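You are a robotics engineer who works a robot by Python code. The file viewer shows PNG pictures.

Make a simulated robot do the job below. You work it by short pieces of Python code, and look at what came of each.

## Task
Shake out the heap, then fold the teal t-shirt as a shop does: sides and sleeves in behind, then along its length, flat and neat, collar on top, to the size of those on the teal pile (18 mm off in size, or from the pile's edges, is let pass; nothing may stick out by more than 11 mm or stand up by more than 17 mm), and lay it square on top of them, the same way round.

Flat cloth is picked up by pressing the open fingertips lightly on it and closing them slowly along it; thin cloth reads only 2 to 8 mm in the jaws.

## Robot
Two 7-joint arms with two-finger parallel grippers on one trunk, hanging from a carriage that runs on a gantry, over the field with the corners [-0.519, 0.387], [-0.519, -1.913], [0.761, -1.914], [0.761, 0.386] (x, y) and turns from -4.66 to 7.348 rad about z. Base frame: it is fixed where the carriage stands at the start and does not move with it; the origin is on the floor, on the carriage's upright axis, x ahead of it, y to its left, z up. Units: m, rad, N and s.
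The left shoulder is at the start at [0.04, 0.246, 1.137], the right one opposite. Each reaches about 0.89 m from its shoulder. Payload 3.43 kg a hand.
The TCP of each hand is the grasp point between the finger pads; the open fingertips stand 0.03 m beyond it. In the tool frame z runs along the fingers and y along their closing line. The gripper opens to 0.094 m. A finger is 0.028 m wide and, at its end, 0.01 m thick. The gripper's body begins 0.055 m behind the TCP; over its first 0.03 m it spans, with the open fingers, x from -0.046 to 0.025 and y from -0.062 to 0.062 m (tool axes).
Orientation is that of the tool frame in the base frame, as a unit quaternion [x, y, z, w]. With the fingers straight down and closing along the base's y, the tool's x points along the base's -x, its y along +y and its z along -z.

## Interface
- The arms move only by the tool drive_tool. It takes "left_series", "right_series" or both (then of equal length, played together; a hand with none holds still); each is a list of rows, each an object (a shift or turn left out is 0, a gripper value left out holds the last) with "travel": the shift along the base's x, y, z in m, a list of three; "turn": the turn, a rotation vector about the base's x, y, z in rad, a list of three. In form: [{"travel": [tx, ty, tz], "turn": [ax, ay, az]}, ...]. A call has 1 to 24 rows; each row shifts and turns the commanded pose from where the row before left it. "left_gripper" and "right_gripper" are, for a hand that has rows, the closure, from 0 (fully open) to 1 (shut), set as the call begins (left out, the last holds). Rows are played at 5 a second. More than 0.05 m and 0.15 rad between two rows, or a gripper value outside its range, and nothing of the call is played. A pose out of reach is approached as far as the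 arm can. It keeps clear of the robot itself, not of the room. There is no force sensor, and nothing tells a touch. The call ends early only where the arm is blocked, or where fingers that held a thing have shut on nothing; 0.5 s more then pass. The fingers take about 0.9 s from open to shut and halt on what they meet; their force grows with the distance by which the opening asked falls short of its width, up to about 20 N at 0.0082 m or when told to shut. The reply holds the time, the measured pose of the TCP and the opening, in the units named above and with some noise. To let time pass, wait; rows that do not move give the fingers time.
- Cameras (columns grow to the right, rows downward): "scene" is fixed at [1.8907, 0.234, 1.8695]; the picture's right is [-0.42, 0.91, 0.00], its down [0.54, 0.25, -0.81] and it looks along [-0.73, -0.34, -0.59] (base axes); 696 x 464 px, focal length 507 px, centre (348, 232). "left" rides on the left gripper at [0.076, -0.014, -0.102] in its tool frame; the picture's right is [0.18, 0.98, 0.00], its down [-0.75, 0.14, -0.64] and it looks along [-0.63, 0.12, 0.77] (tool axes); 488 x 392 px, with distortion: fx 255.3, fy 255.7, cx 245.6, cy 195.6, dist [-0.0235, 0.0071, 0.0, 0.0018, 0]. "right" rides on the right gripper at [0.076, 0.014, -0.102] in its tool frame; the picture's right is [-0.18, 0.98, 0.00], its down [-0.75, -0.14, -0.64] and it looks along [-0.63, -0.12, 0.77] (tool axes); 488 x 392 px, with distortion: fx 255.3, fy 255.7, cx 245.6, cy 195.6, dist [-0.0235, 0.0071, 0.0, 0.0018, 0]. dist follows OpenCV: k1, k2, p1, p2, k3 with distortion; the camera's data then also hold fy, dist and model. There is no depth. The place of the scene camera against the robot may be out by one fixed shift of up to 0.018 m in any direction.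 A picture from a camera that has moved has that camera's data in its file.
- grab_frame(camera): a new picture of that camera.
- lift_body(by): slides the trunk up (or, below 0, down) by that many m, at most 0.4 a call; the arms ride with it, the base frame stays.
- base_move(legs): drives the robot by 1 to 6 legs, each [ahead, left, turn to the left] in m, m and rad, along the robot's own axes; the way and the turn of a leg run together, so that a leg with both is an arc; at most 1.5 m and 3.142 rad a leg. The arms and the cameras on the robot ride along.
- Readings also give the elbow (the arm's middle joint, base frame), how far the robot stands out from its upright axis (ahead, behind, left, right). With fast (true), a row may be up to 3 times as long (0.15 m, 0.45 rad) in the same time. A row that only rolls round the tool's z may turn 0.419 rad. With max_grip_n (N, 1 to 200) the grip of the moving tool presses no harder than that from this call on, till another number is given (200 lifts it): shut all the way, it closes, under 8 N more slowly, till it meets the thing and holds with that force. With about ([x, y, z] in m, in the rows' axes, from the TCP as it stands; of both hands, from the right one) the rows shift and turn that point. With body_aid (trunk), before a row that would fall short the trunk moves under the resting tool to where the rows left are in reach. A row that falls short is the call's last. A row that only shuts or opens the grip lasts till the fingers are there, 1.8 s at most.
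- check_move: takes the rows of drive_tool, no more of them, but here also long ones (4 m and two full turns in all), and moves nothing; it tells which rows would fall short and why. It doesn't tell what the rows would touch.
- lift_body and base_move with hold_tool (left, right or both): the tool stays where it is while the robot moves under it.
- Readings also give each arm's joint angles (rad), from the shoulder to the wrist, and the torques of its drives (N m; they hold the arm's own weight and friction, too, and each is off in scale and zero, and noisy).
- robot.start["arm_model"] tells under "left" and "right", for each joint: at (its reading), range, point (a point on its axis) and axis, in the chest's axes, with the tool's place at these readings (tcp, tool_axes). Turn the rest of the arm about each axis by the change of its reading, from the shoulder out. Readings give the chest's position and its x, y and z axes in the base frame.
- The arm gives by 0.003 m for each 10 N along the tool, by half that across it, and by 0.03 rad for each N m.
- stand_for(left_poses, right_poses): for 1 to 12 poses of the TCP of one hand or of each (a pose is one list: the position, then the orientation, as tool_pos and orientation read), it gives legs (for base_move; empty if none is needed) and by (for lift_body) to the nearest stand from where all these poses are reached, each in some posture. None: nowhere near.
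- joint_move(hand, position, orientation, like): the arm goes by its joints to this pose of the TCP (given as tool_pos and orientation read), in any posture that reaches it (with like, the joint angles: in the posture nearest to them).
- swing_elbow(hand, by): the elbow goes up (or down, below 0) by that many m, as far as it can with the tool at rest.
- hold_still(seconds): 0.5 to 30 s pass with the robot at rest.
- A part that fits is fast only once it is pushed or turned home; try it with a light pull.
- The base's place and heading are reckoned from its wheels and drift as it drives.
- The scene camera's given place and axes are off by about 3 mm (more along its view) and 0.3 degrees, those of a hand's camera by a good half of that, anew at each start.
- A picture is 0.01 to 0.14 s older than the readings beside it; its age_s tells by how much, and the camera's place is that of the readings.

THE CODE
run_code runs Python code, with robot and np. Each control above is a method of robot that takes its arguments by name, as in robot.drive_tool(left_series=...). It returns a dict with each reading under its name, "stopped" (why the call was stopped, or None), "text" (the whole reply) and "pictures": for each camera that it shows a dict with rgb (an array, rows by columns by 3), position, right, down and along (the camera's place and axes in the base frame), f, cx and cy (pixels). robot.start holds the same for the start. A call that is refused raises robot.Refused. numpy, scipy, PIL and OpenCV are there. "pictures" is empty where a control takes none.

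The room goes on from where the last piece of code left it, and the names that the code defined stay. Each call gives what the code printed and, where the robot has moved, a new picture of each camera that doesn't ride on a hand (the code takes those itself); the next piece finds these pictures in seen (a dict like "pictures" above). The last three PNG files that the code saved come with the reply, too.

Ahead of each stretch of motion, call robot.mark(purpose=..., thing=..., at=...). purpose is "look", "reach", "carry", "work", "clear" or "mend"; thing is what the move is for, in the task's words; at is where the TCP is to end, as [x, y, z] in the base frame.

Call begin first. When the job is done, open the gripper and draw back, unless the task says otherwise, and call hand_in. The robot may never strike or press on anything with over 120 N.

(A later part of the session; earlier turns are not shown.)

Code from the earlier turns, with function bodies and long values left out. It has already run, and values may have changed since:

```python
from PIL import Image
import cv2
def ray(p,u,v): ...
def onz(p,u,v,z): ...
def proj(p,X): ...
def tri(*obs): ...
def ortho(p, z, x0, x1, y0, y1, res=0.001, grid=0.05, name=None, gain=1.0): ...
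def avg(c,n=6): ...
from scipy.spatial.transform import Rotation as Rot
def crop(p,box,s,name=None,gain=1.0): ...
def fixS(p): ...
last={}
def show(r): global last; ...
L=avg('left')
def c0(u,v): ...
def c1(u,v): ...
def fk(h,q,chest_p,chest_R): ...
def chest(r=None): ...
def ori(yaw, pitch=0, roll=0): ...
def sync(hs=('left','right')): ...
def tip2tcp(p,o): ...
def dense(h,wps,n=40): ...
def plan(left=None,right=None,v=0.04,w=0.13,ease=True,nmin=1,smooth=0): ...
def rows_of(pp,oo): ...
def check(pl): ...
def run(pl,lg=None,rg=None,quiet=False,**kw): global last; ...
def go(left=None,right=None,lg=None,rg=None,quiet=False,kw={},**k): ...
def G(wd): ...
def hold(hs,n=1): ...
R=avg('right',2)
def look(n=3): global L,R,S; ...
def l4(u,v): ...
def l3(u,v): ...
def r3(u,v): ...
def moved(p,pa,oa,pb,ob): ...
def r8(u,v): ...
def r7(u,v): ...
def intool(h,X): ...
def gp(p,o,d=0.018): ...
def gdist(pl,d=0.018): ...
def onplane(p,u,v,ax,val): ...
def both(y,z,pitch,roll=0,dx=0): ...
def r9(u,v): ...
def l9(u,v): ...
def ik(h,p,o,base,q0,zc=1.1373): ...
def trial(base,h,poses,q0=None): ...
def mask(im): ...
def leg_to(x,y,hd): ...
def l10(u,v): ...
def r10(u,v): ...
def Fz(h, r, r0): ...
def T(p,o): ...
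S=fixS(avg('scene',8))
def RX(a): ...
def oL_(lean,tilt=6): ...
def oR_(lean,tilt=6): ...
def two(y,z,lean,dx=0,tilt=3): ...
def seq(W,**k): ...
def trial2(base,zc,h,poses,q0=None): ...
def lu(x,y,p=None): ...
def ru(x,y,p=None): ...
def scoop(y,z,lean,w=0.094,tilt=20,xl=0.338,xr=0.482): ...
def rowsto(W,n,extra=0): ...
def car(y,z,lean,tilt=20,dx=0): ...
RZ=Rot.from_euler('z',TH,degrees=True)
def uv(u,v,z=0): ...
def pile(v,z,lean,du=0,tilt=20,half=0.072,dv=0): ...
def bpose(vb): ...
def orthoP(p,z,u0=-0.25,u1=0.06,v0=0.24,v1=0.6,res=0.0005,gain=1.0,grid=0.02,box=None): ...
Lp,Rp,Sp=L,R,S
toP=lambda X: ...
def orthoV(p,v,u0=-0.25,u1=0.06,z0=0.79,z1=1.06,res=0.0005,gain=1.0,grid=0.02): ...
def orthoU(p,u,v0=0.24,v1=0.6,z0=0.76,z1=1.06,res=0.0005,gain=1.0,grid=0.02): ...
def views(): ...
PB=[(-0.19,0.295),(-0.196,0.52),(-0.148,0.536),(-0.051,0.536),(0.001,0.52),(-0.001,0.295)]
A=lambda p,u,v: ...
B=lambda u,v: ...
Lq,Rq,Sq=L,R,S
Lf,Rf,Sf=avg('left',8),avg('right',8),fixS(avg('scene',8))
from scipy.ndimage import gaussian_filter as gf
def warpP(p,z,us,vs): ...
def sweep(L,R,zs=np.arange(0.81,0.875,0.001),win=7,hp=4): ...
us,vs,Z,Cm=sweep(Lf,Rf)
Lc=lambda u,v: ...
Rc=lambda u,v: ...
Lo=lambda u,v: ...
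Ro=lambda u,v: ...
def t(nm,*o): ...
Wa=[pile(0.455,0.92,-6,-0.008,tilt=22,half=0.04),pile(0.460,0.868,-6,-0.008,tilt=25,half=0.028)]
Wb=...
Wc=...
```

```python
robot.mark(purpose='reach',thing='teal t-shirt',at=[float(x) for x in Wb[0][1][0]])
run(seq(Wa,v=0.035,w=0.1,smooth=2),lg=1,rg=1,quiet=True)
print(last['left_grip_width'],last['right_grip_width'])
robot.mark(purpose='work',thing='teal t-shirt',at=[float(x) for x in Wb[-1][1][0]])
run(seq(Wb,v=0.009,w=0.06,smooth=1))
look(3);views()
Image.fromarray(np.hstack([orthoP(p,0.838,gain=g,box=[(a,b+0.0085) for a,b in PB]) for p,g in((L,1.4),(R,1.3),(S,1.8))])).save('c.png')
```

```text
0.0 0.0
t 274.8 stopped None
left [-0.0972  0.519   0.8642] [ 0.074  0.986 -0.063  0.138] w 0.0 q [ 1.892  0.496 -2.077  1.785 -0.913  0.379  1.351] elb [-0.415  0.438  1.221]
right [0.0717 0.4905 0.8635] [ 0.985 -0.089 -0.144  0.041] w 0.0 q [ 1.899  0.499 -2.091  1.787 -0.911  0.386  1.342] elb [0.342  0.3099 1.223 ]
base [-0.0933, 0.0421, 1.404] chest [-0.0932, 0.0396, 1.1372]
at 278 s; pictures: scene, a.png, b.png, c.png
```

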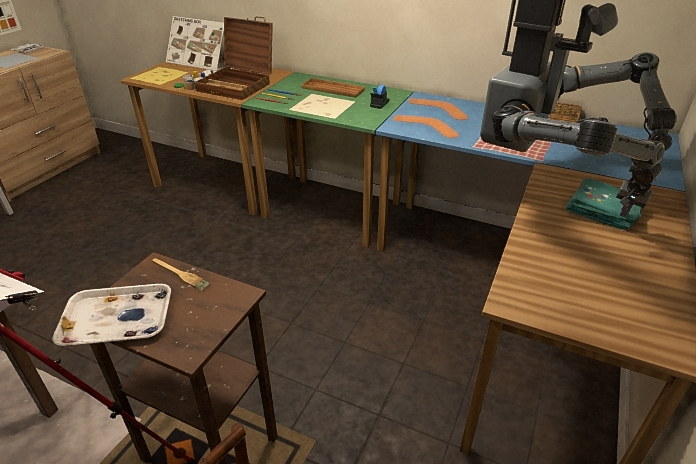

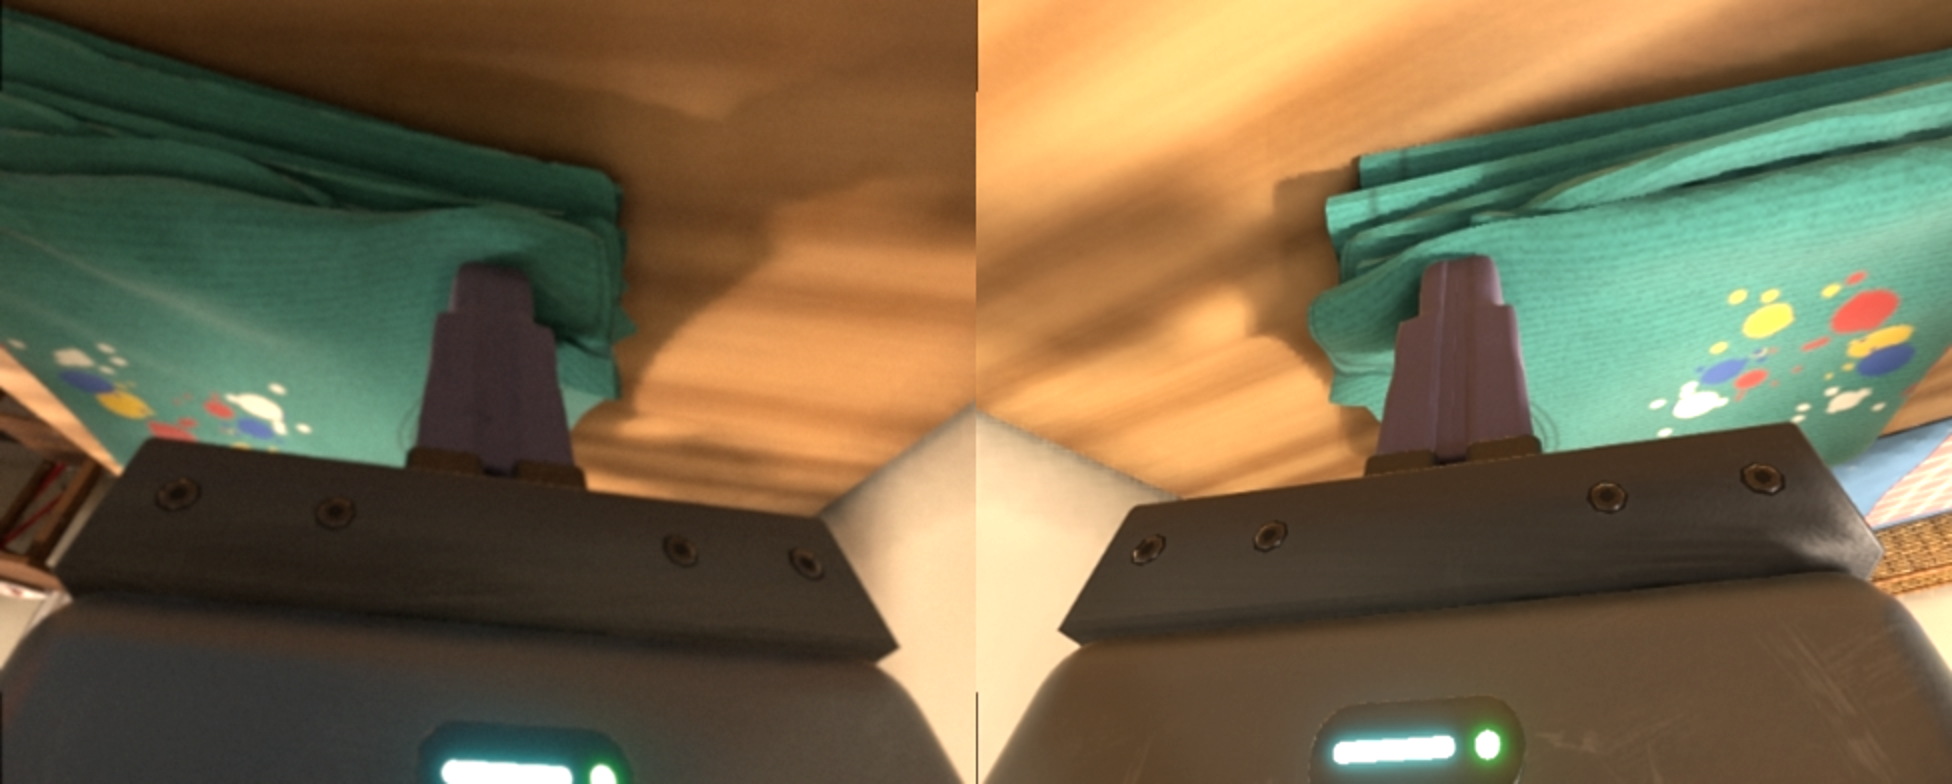

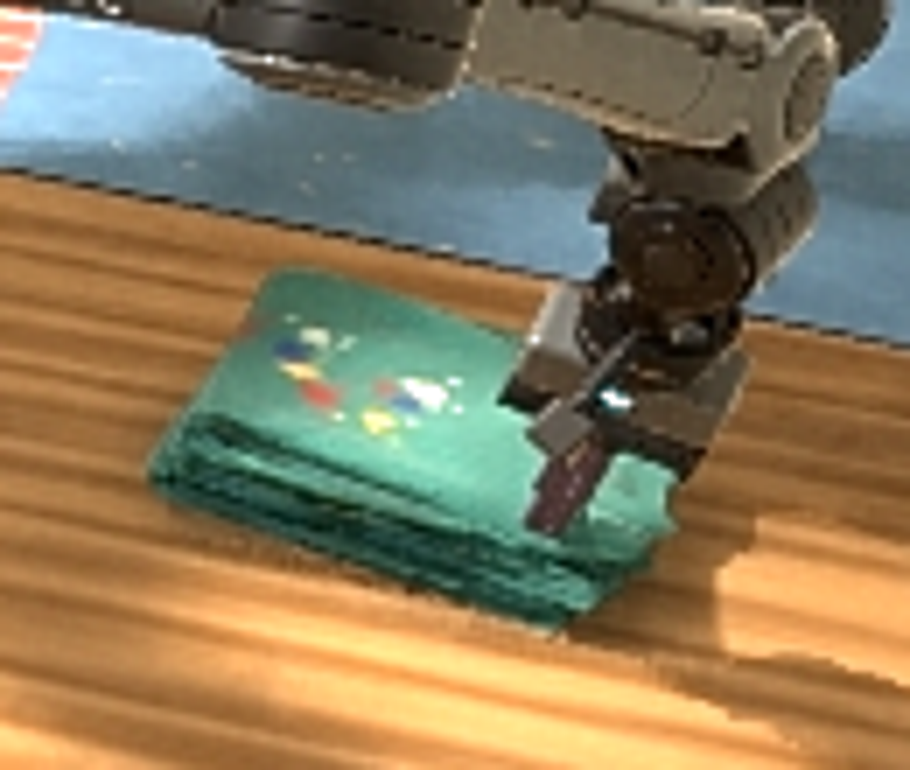

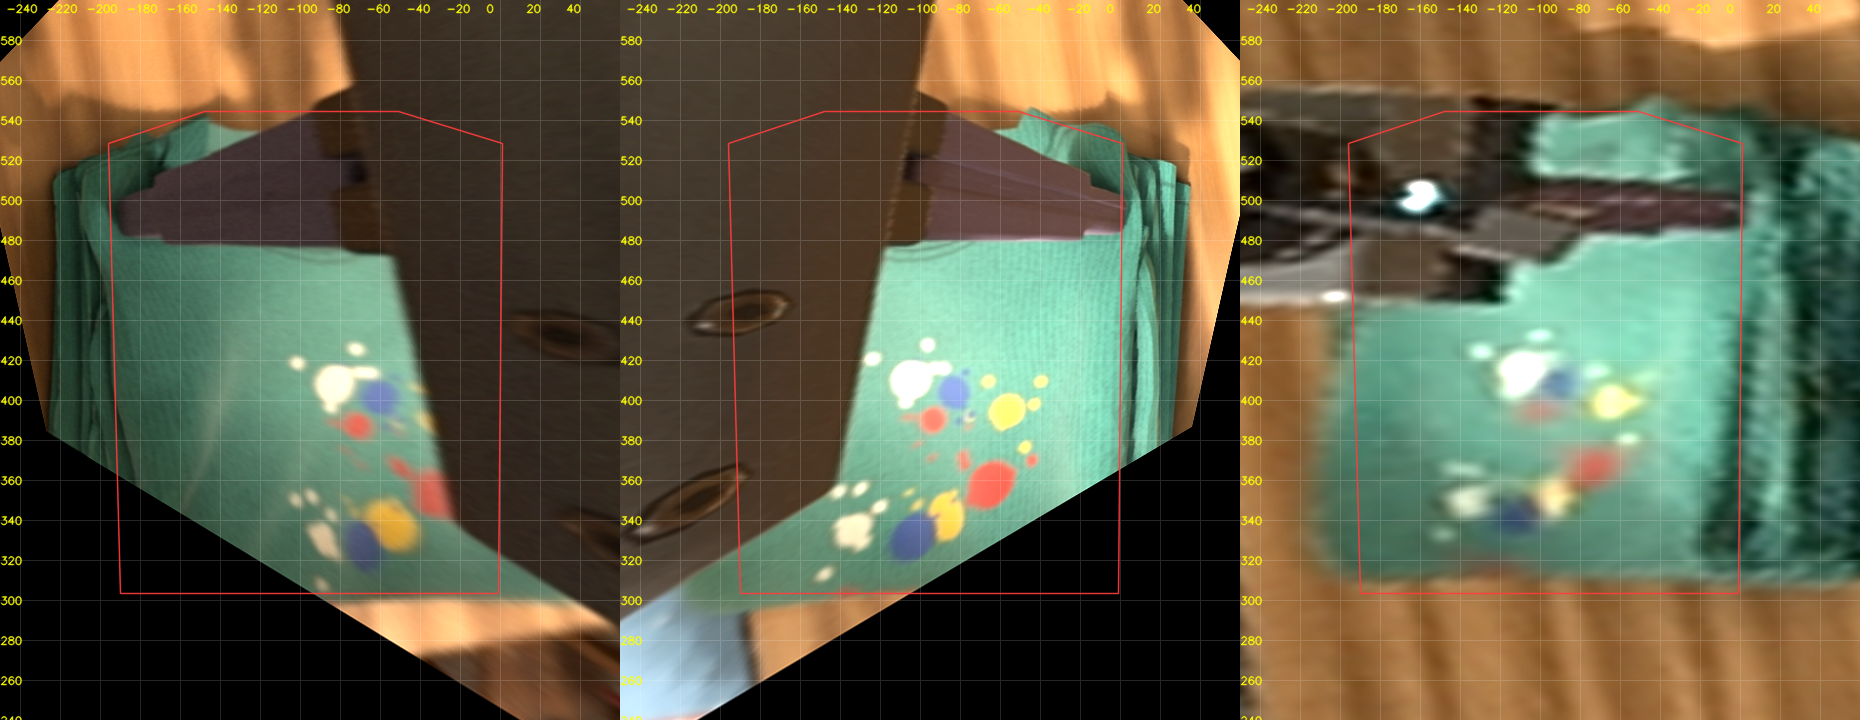

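```python
Wc=[pile(0.492,0.865,-6,0,tilt=15,half=0.077),pile(0.45,0.95,-5,0,tilt=11,half=0.075),pile(0.40,1.01,-2,0,tilt=8,half=0.072)]
robot.mark(purpose='clear',thing='teal t-shirt',at=[float(x) for x in Wc[-1][1][0]])
pl=seq(Wc,v=0.03,w=0.1,smooth=3);c=check(pl)
if 'every row' in c['text']:
    run(pl,lg=0,rg=0)
    look(8);views()
    PB2=[(a,b+0.0085) for a,b in PB]
    Image.fromarray(np.hstack([orthoP(p,0.84,gain=g,box=PB2) for p,g in((L,1.4),(R,1.3),(S,1.8))])).save('c.png')
    def hmap(L,R,win=6,thr=0.55):
        us,vs,Z,Cm=sweep(L,R,win=win)
        print('     ',' '.join('%4d'%round(u*1000) for u in us[20:-15:15]))
        for j in range(20,len(vs)-15,10):
            print('%4d '%round(vs[j]*1000),' '.join(('%4d'%round(Z[j,i]*1000) if Cm[j,i]>thr else '   .') for i in range(20,len(us)-15,15)))
    hmap(L,R)
```

```text
CHECK 8 rows: every row is in reach
t 280.5 stopped None
left [-0.1041  0.4248  1.0396] [ 0.082  0.994 -0.02   0.07 ] w 0.0937 q [ 2.271  0.527 -1.834  2.11  -1.173  0.588  1.663] elb [-0.432  0.381  1.329]
right [0.0474 0.399  1.04  ] [ 0.994 -0.083 -0.071  0.011] w 0.094 q [ 2.285  0.536 -1.85   2.114 -1.168  0.599  1.655] elb [0.34  0.248 1.331]
base [-0.0933, 0.0421, 1.404] chest [-0.0932, 0.0396, 1.1371]
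      -200 -185 -170 -155 -140 -125 -110  -95  -80  -65  -50  -35  -20   -5   10
 550     .    .    .    .    .  814  812  814  816    .    .    .    .    .    .
 540     .    .    .    .    .  813  819  819  821    .    .    .    .    .    .
 530     .    .    .    .    .    .  822  822  824    .  818    .    .    .    .
 520     .    .    .  872  872    .  826  827  827  820  819    .    .    .    .
 510     .  841  841  874  874    .  831  828    .  819  840  840    .    .    .
 500     .    .  841  842  816    .  841    .    .    .  841    .    .    .    .
 490   838  839  842  842  842  841  842  846  844  843  842    .    .    .    .
 480   839  839  842  843  843  843  843  844  844  844  844    .    .    .    .
 470   874  840    .    .  845  845  844  845  845  845    .    .    .    .  825
 460   874  842    .    .  847  846  844  844  845  846    .    .    .    .  849
 450   874  843    .    .  848  846  843  843  843  845    .    .    .    .  847
 440   873  842    .  849    .    .  841  841  841    .    .    .    .    .    .
 430   872  842    .    .    .  841  841  841  841  842    .    .    .    .    .
 420   817  841    .    .    .  841  841  840  841  842  843  843    .    .    .
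 410   817  840    .    .    .  840  840  840  840  843  843  843  843    .    .
 400   818  840    .    .  843  841  840  840  841  842  843  843    .    .    .
 390     .    .    .    .    .    .  840  840  841  842  843  843    .    .    .
 380   850    .    .    .    .  846  845  841  842    .  843  843    .    .  850
 370   850    .    .  845  846  846  845  844  844  845  843  843    .    .  853
 360   849    .    .    .  847  847  846  844  844  846  845    .    .    .  839
 350     .    .    .    .  848  848  847  845  844  847  847    .    .    .  841
 340   848    .    .    .    .  850  848  847  844  848  848    .    .    .  843
 330   848    .    .    .  851  851  851  848  845  848    .    .    .    .  845
 320   847    .    .    .  851  851    .    .  844  866  873    .    .  845  845
 310   847    .    .    .  850    .    .    .  839    .    .    .    .    .    .
 300     .    .    .    .    .    .    .  812  861    .    .    .    .    .    .
at 280 s; pictures: scene, a.png, b.png, c.png
```

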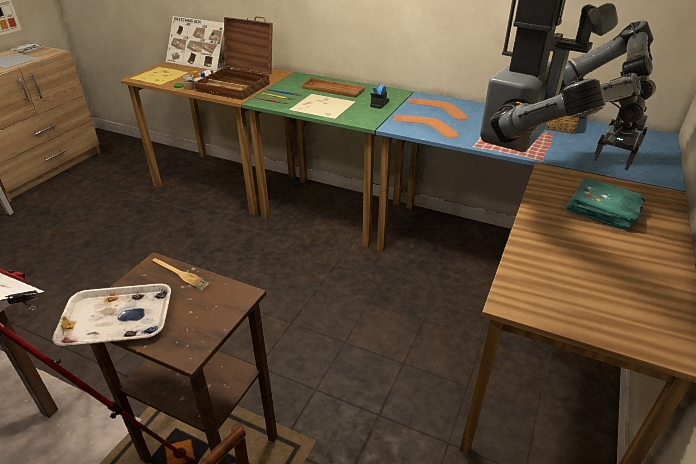

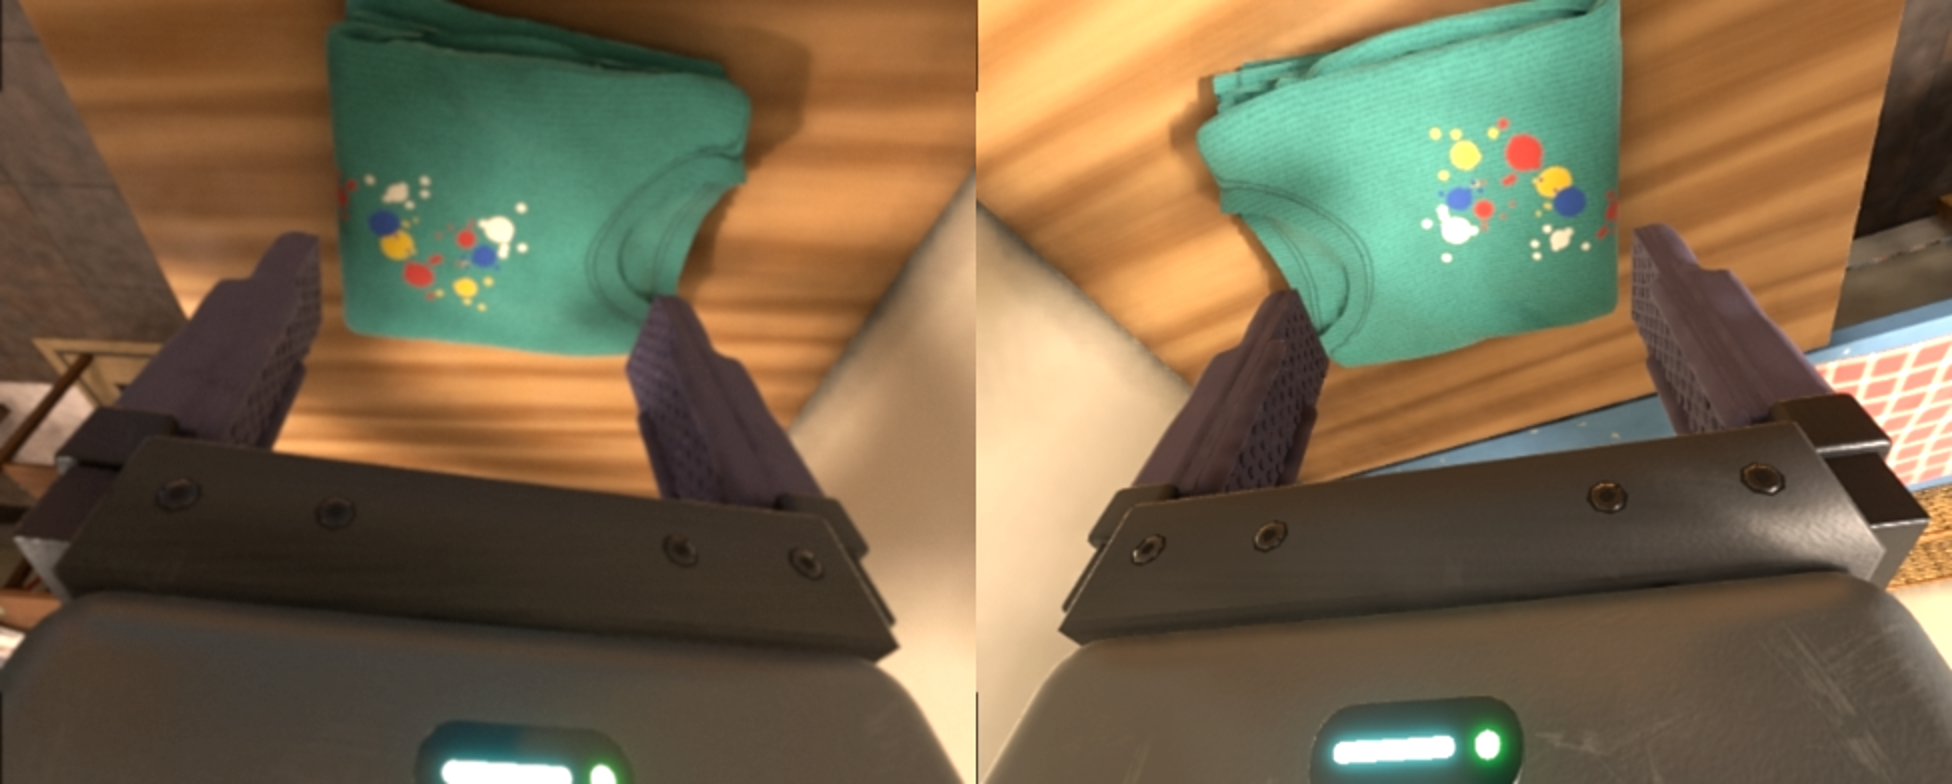

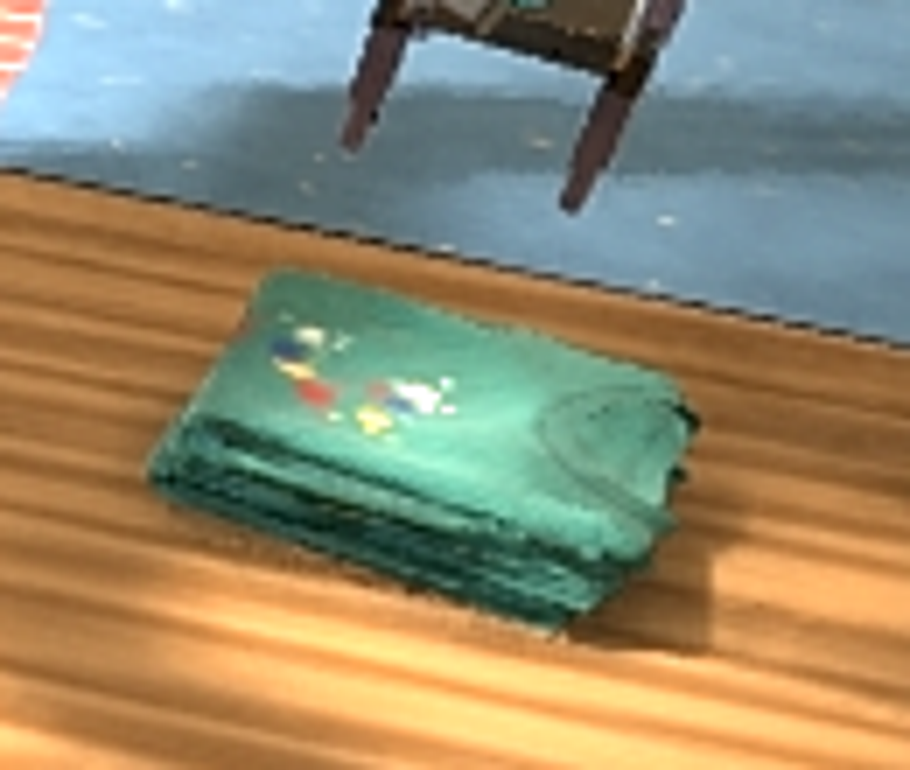

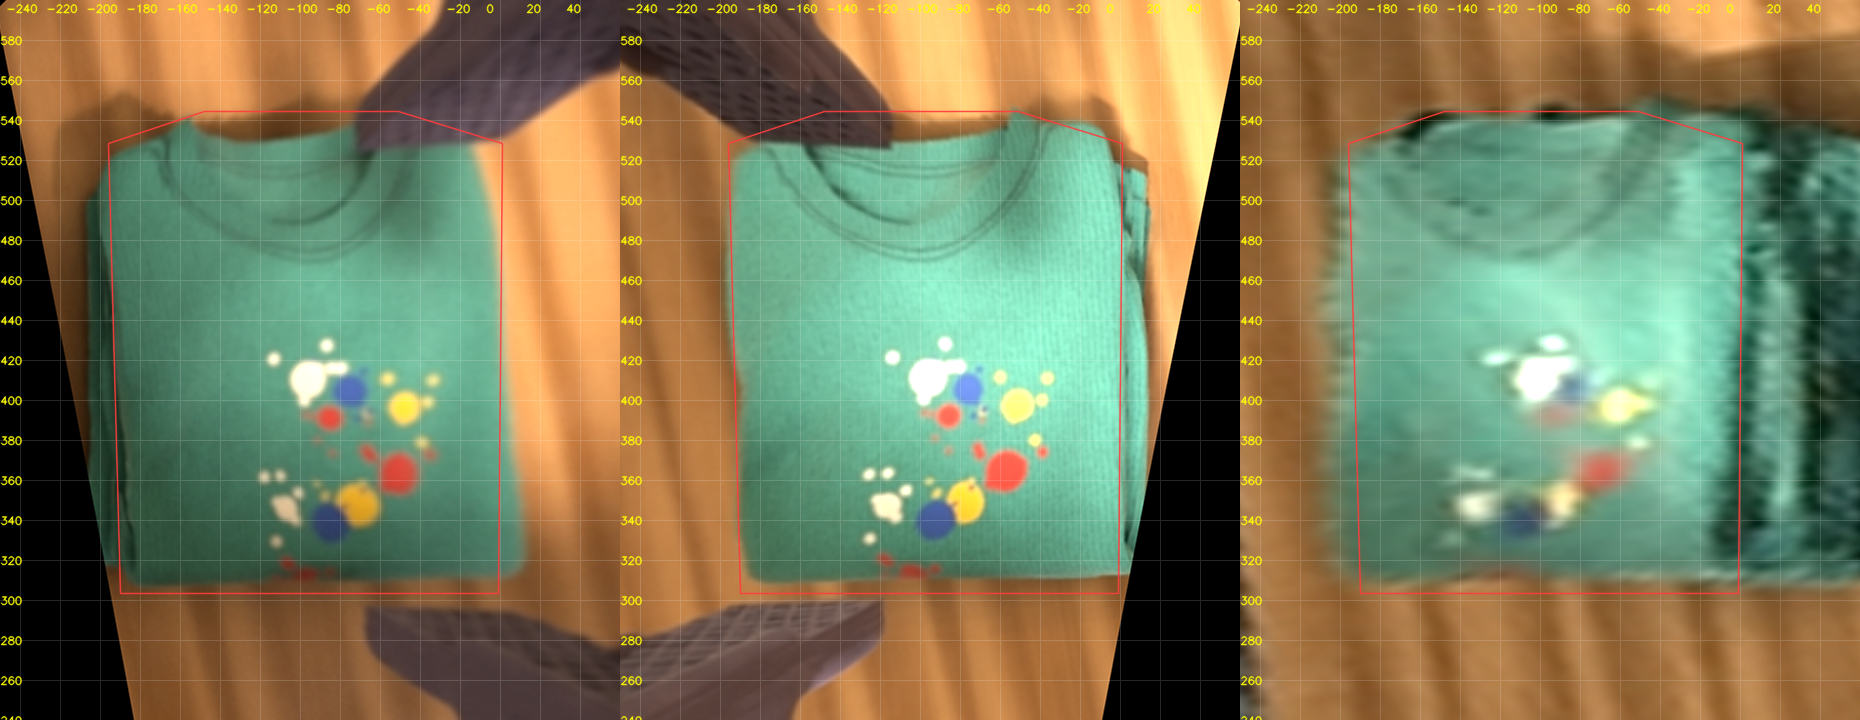

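```python
Lg,Rg,Sg=L,R,S
Wa=[pile(0.345,0.93,-12,0.005,tilt=21,half=0.04),pile(0.324,0.868,-13,0.006,tilt=25,half=0.025)]
Wb=[pile(0.323,0.835,-13,0.006,tilt=25,half=0.025),pile(0.322,0.834,-13,0.005,tilt=22,half=0.045),pile(0.321,0.833,-13,0.004,tilt=18,half=0.062),pile(0.321,0.832,-13,0.004,tilt=15,half=0.074)]
Wc=[pile(0.321,0.868,-12,0.004,tilt=14,half=0.074),pile(0.365,0.95,-8,0.002,tilt=11,half=0.074),pile(0.42,1.03,-4,0,tilt=8,half=0.072)]
c=check(seq(Wa+Wb+Wc,v=0.025));c2=check(seq(Wa+Wb[:1],v=0.03))
if 'every row' in c['text'] and 'every row' in c2['text']:
    robot.mark(purpose='reach',thing='teal t-shirt',at=[float(x) for x in Wb[0][1][0]])
    run(seq(Wa,v=0.033,w=0.1,smooth=2),lg=1,rg=1,quiet=True)
    print(last['left_grip_width'],last['right_grip_width'])
    robot.mark(purpose='work',thing='teal t-shirt',at=[float(x) for x in Wb[-1][1][0]])
    run(seq(Wb,v=0.008,w=0.06,smooth=1))
    look(3);views()
    Image.fromarray(np.hstack([orthoP(p,0.835,gain=g,box=PB2) for p,g in((L,1.4),(R,1.3),(S,1.8))])).save('c.png')
```

```text
CHECK 20 rows: every row is in reach
CHECK 8 rows: every row is in reach
0.0 0.0
t 285.0 stopped None
left [-0.1161  0.3535  0.8618] [ 0.067  0.983 -0.121  0.124] w 0.0 q [ 1.866  0.602 -1.998  2.274 -0.932  0.222  1.689] elb [-0.448  0.43   1.212]
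right [0.0433 0.3265 0.8624] [ 0.98  -0.096 -0.143  0.099] w 0.0 q [ 1.895  0.637 -2.035  2.292 -0.916  0.232  1.665] elb [0.3789 0.283  1.217 ]
base [-0.0933, 0.0421, 1.404] chest [-0.0933, 0.04, 1.1382]
at 285 s; pictures: scene, a.png, b.png, c.png
```

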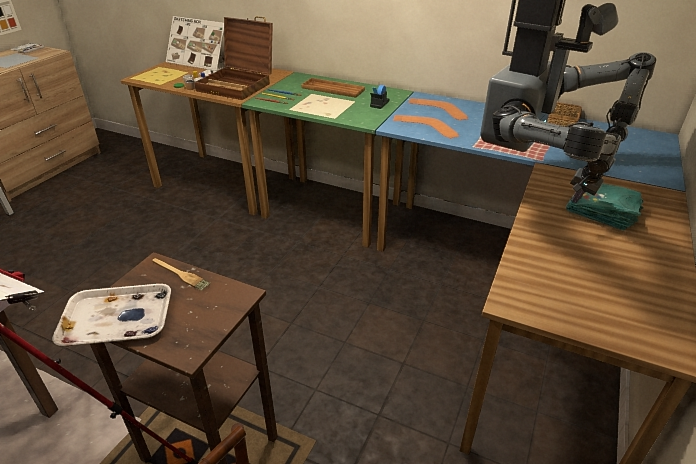

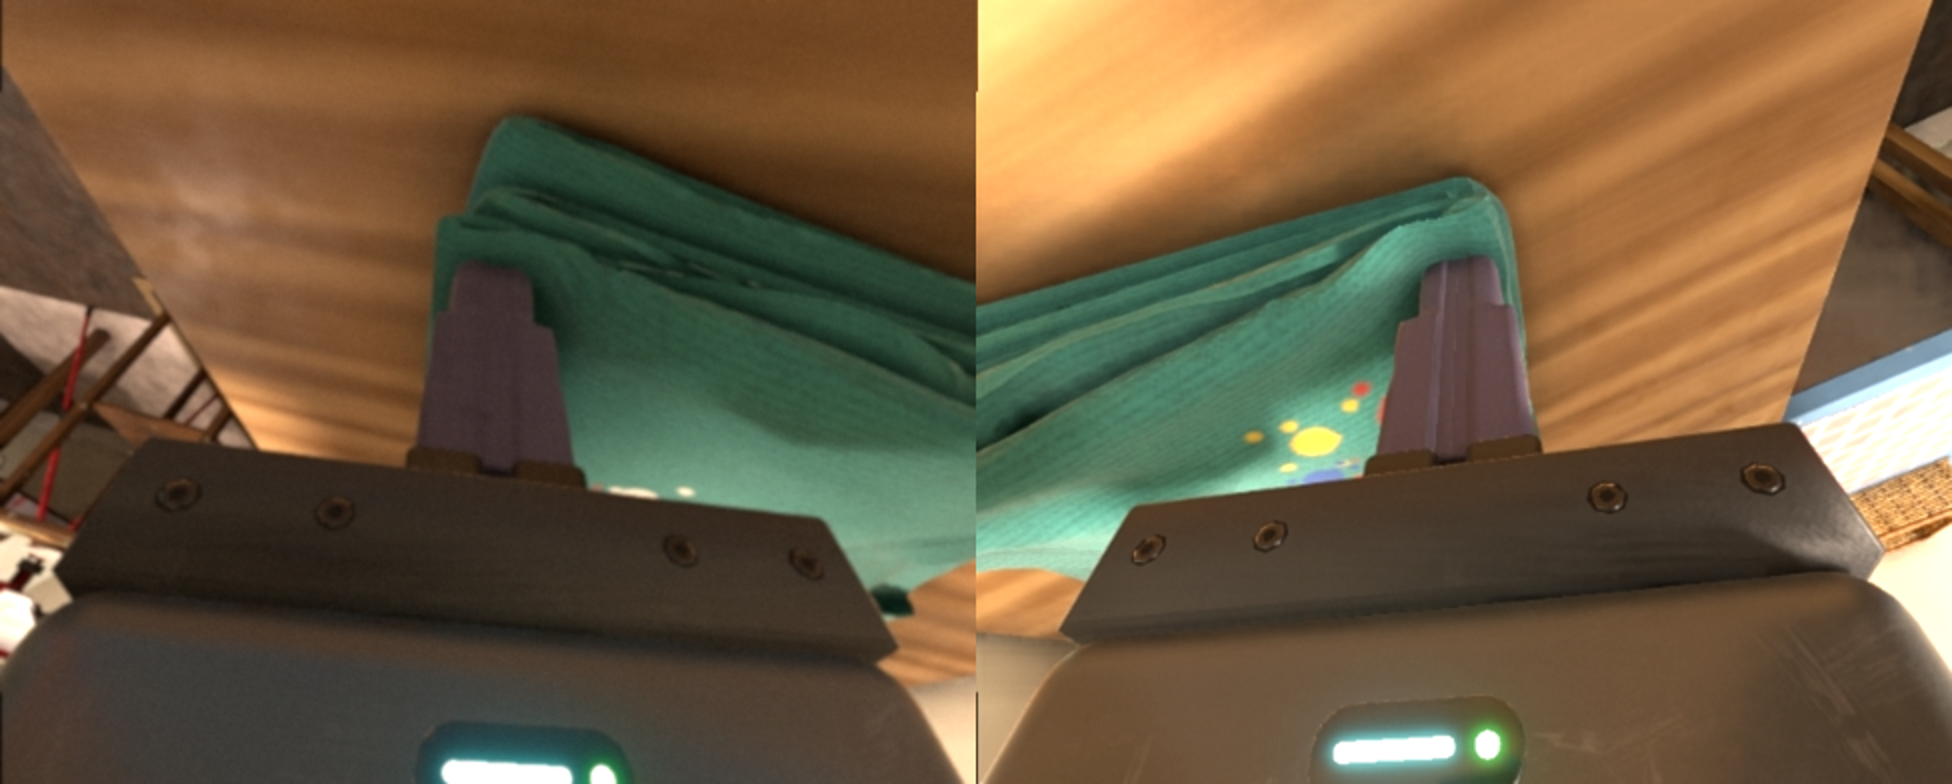

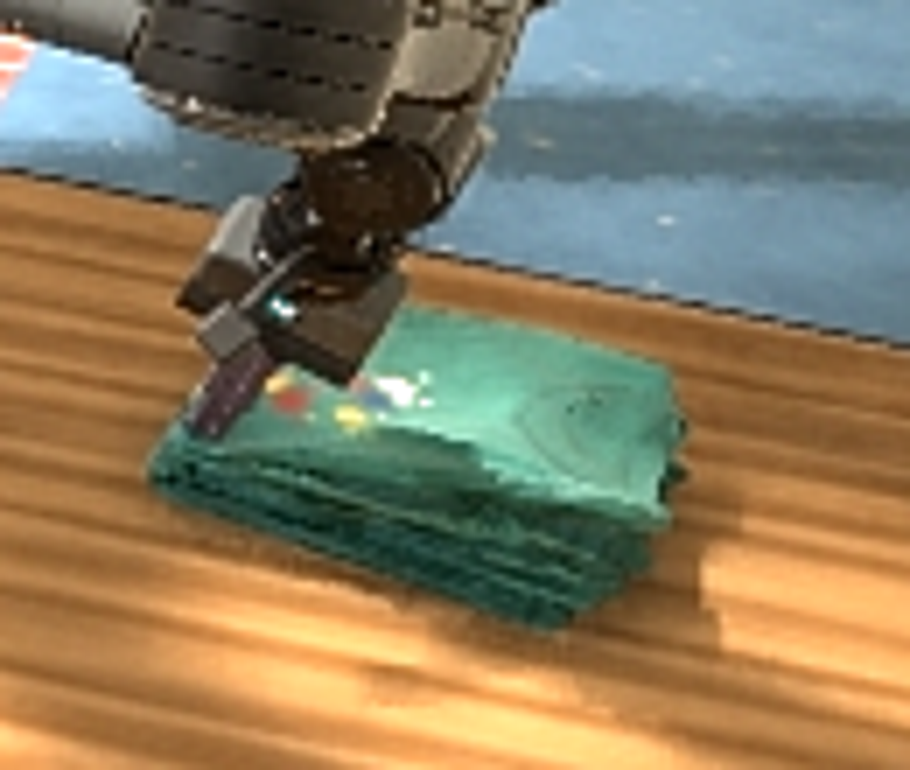

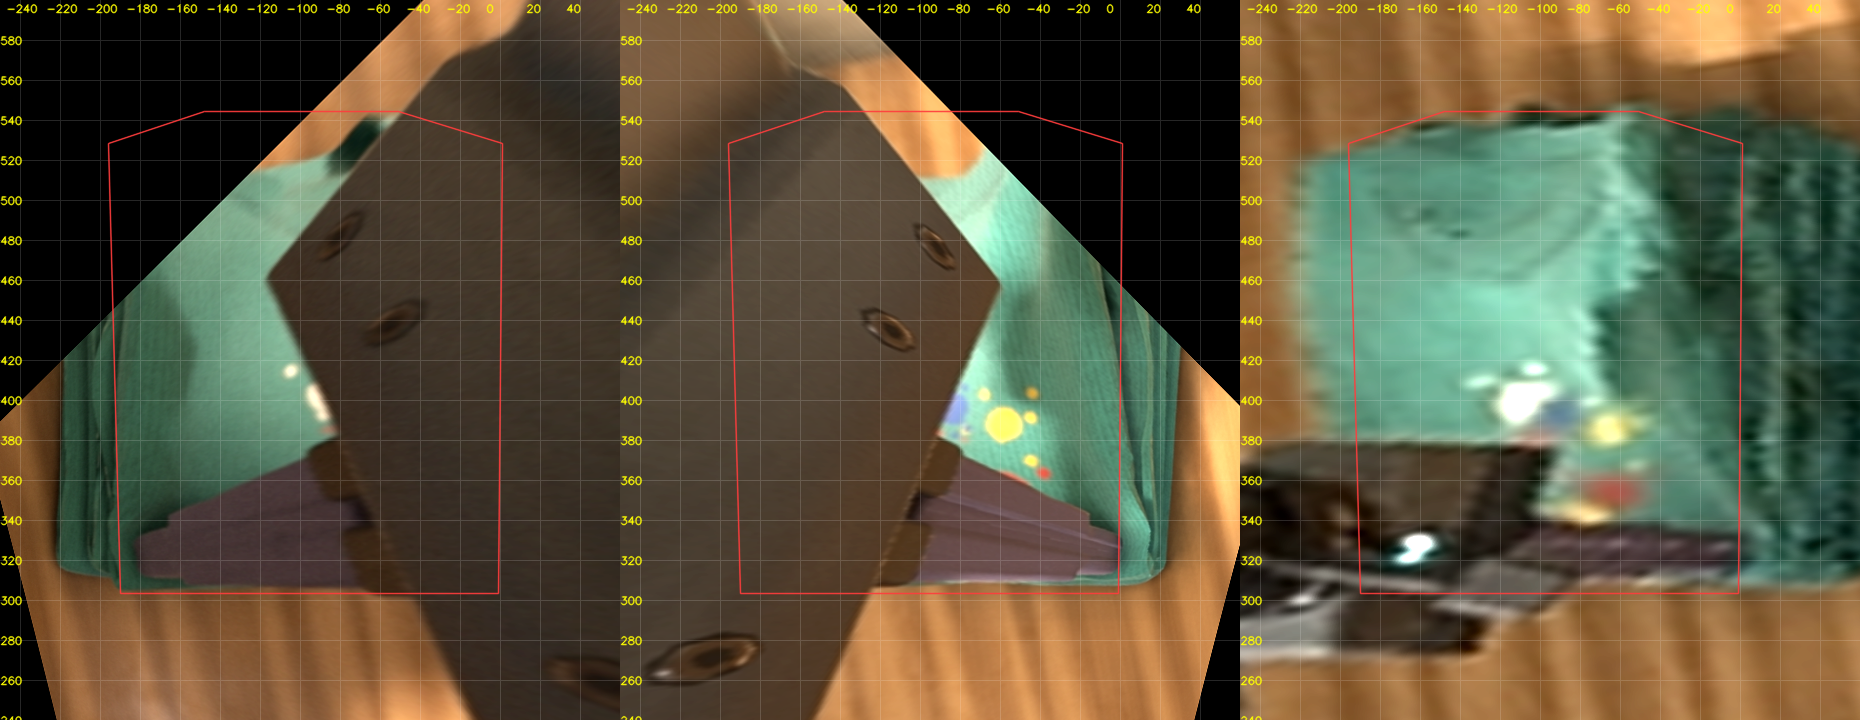

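```python
robot.mark(purpose='clear',thing='teal t-shirt',at=[float(x) for x in Wc[-1][1][0]])
run(seq(Wc[:1],v=0.015,w=0.1),quiet=True)
run(seq(Wc[1:],v=0.035,w=0.1,smooth=3),lg=0,rg=0)
look(8);views()
Image.fromarray(np.hstack([orthoP(p,0.84,gain=g,box=PB2) for p,g in((L,1.4),(R,1.3),(S,1.8))])).save('c.png')
hmap(L,R)
```

```text
t 288.2 stopped None
left [-0.0996  0.4453  1.0596] [ 0.081  0.994 -0.039  0.068] w 0.0938 q [ 2.292  0.49  -1.859  1.988 -1.206  0.677  1.569] elb [-0.421  0.38   1.338]
right [0.0505 0.4201 1.0599] [ 0.993 -0.085 -0.073  0.028] w 0.0937 q [ 2.311  0.501 -1.883  1.995 -1.189  0.688  1.567] elb [0.33  0.249 1.341]
base [-0.0933, 0.0421, 1.404] chest [-0.0932, 0.0395, 1.1378]
      -200 -185 -170 -155 -140 -125 -110  -95  -80  -65  -50  -35  -20   -5   10
 550     .    .    .    .    .  812  810  813  818    .    .    .    .    .    .
 540     .    .    .    .  826  813  818  819  821    .    .    .    .    .    .
 530   857    .    .    .  826  825  820  821  823    .    .    .    .    .    .
 520     .  844    .    .    .  829  828  825  823  836  817    .    .    .    .
 510     .  843  842    .    .    .  827  826    .  820  839    .    .    .    .
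 500   843  843  841  841  821    .    .  830    .  820  840  842    .    .    .
 490   844  844    .  842  820  843  842    .    .    .  842  843    .    .    .
 480   845  845  845  843  843  843  841  849    .  844  844    .    .    .    .
 470   845  845  846    .  844  843  843  846  845  845    .    .    .    .  852
 460   818  845  846  846  847  845  845  846  846  846    .    .    .    .    .
 450   819  844  847  848  847  846  844  844  845  846    .    .    .    .  823
 440   820  843  847  848    .    .    .  839  838    .    .    .    .    .    .
 430   820  842    .  848    .    .  837  837  838    .    .    .    .    .    .
 420   821  842    .  847    .  836  836  837  838  839  842  842    .    .  845
 410   822  841    .    .    .  836  836  836  837  840  842  841  842    .  848
 400   822  840    .    .    .  836  835  835  836  841  842  841  842    .    .
 390   823  838    .    .    .    .  835  835  836  841  842  841  841    .    .
 380   823  838    .    .    .    .  835  835  837  841  842  840    .    .    .
 370   824    .    .  846  846  844  843    .  838  842    .  839    .    .    .
 360   825    .    .  846  846  844  843  841  840  842    .  839    .    .    .
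 350   857    .    .    .  845  844  843  841  840  842  842    .    .  846  846
 340   856  855    .    .    .  842  841  840  840  841  842    .    .  847  848
 330   856  855    .    .    .  840  840  840  840  842  842  864    .  848  848
 320     .    .    .    .    .  840  840  872  840  871    .    .    .  847    .
 310     .    .    .    .    .    .  840  868  845    .    .    .    .    .    .
 300     .    .    .    .    .    .    .  848  845  843    .    .    .    .    .
at 288 s; pictures: scene, a.png, b.png, c.png
```

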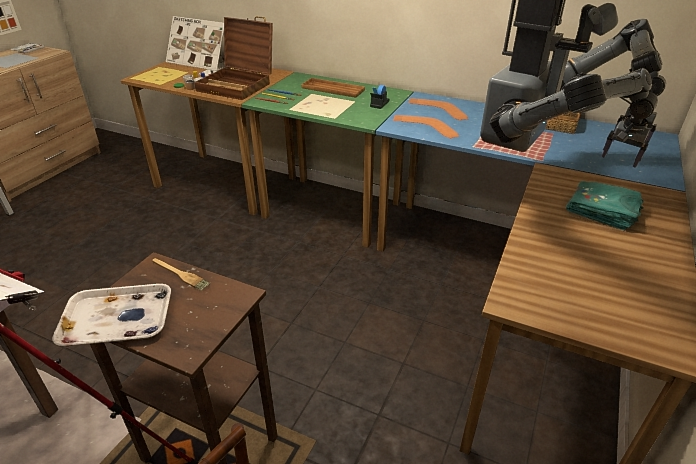

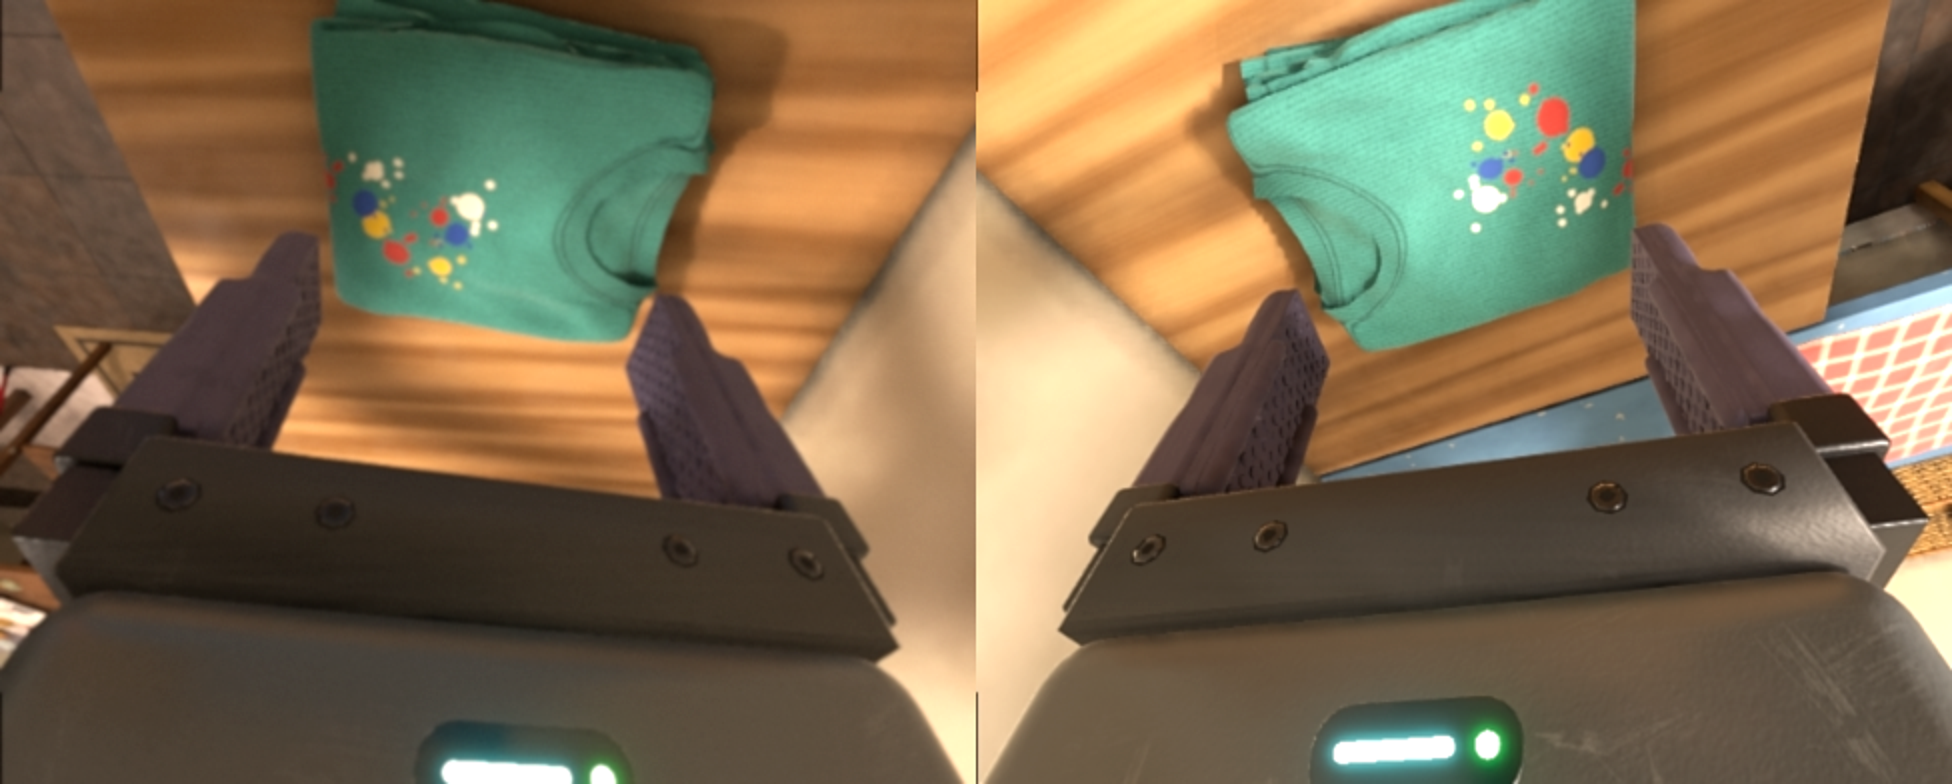

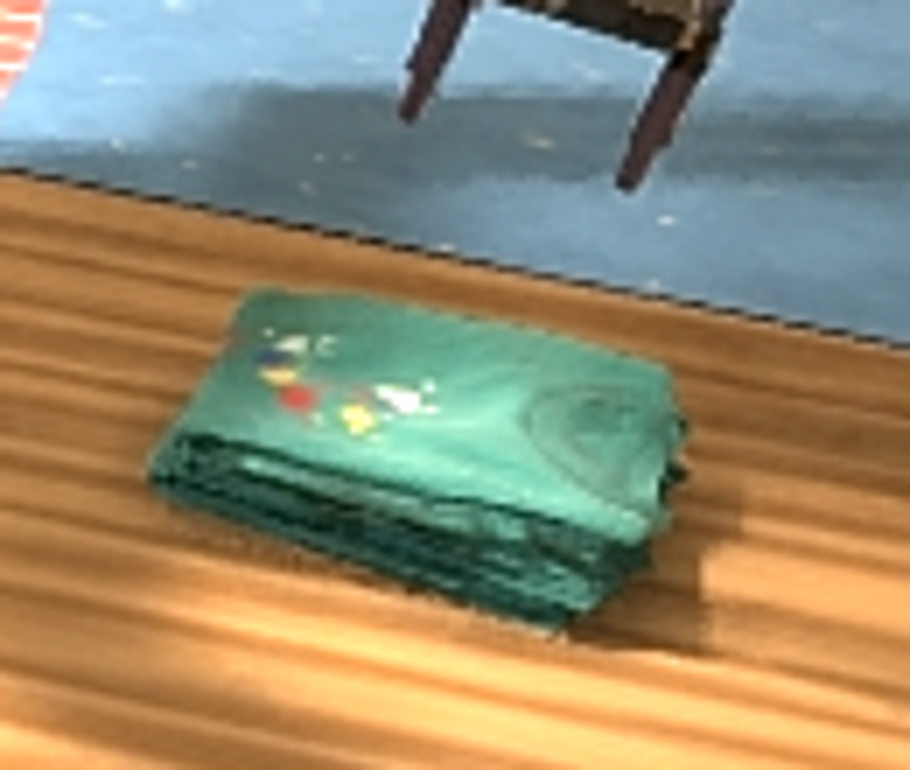

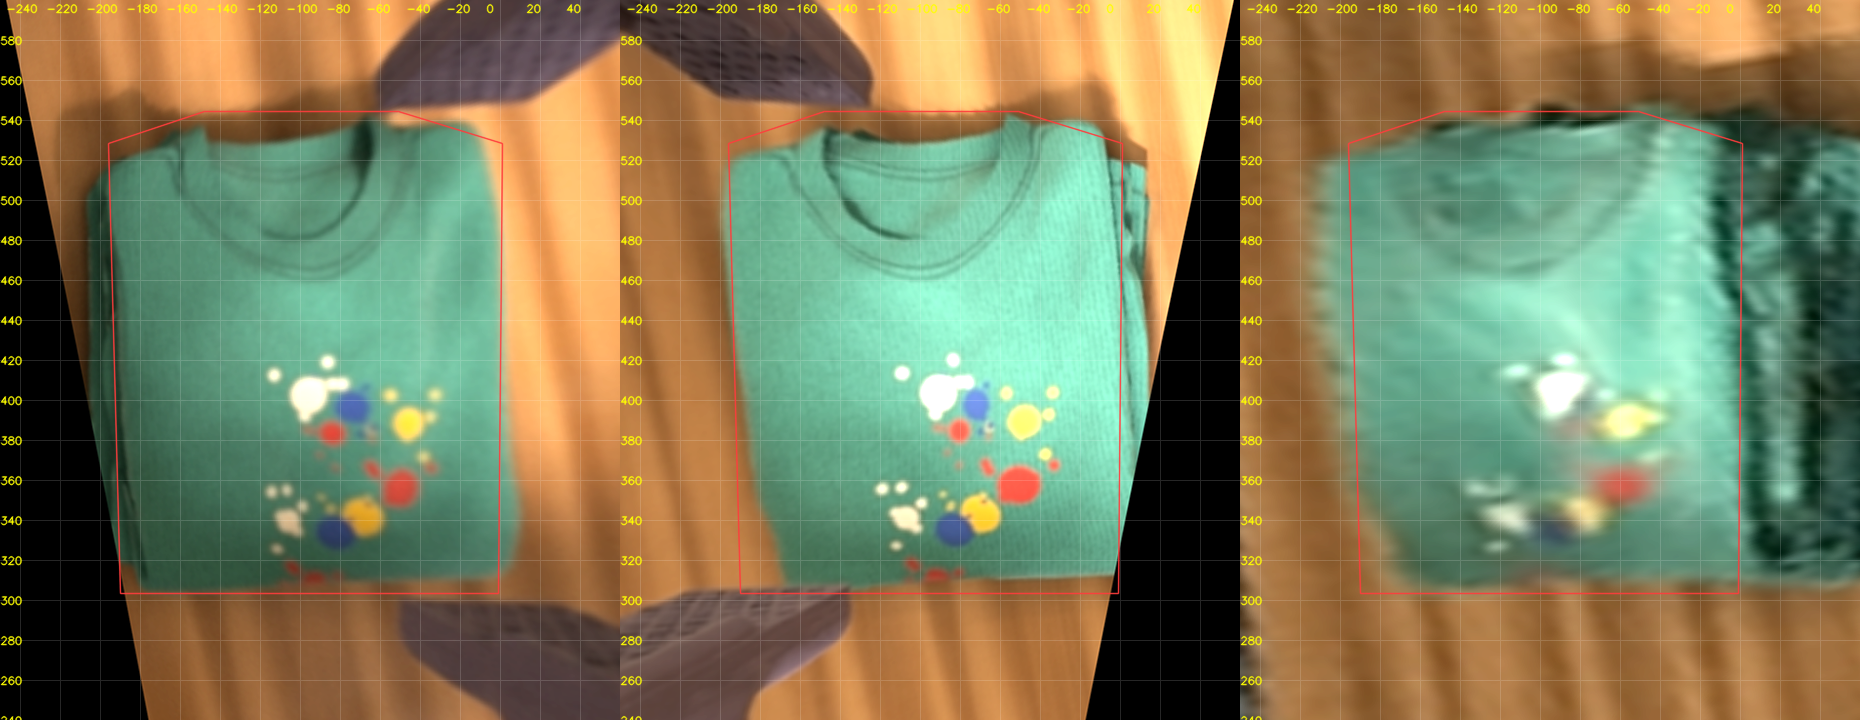

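```python
Lh,Rh,Sh=L,R,S
def side(u,z,v=0.377,lean=-6,tilt=-4,yaw=-2):
    return T(uv(u,v,z),RZ*Rot.from_euler('z',yaw,degrees=True)*oR_(lean,tilt))
Wr=[side(0.025,0.95,v=0.395,tilt=2,yaw=-1),side(0.04,0.86,v=0.38),side(0.036,0.809)]
o=Wr[-1][1];tip=Wr[-1][0]+o.apply([0,0,0.03])
print([toP(tip+o.apply([sx*0.014,sy*0.052,0])) for sx in(-1,1) for sy in(-1,1)])
pl=plan(right=Wr,v=0.035,w=0.1,smooth=3);c=check(pl)
if 'every row' in c['text']:
    robot.mark(purpose='reach',thing='teal t-shirt',at=[float(x) for x in Wr[-1][0]])
    run(pl)
    look(4);views()
    Image.fromarray(np.hstack([orthoP(p,0.822,u1=0.07,gain=g,box=PB2) for p,g in((L,1.4),(R,1.3),(S,1.8))])).save('c.png')
```

```text
[array([0.0238, 0.4291, 0.8026]), array([0.0202, 0.3257, 0.8135]), array([0.0518, 0.4283, 0.8045]), array([0.0482, 0.3249, 0.8154])]
CHECK 8 rows: every row is in reach
t 290.2 stopped None
left [-0.0997  0.4452  1.0593] [ 0.081  0.994 -0.039  0.068] w 0.0938 q [ 2.292  0.49  -1.857  1.988 -1.206  0.677  1.569] elb [-0.421  0.379  1.337]
right [0.0967 0.37   0.8381] [ 0.993 -0.099  0.03   0.056] w 0.0937 q [ 1.955  0.429 -2.14   2.138 -1.115  0.201  1.655] elb [0.322 0.317 1.241]
base [-0.0933, 0.0421, 1.404] chest [-0.0932, 0.0395, 1.1373]
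at 290 s; pictures: scene, a.png, b.png, c.png
```

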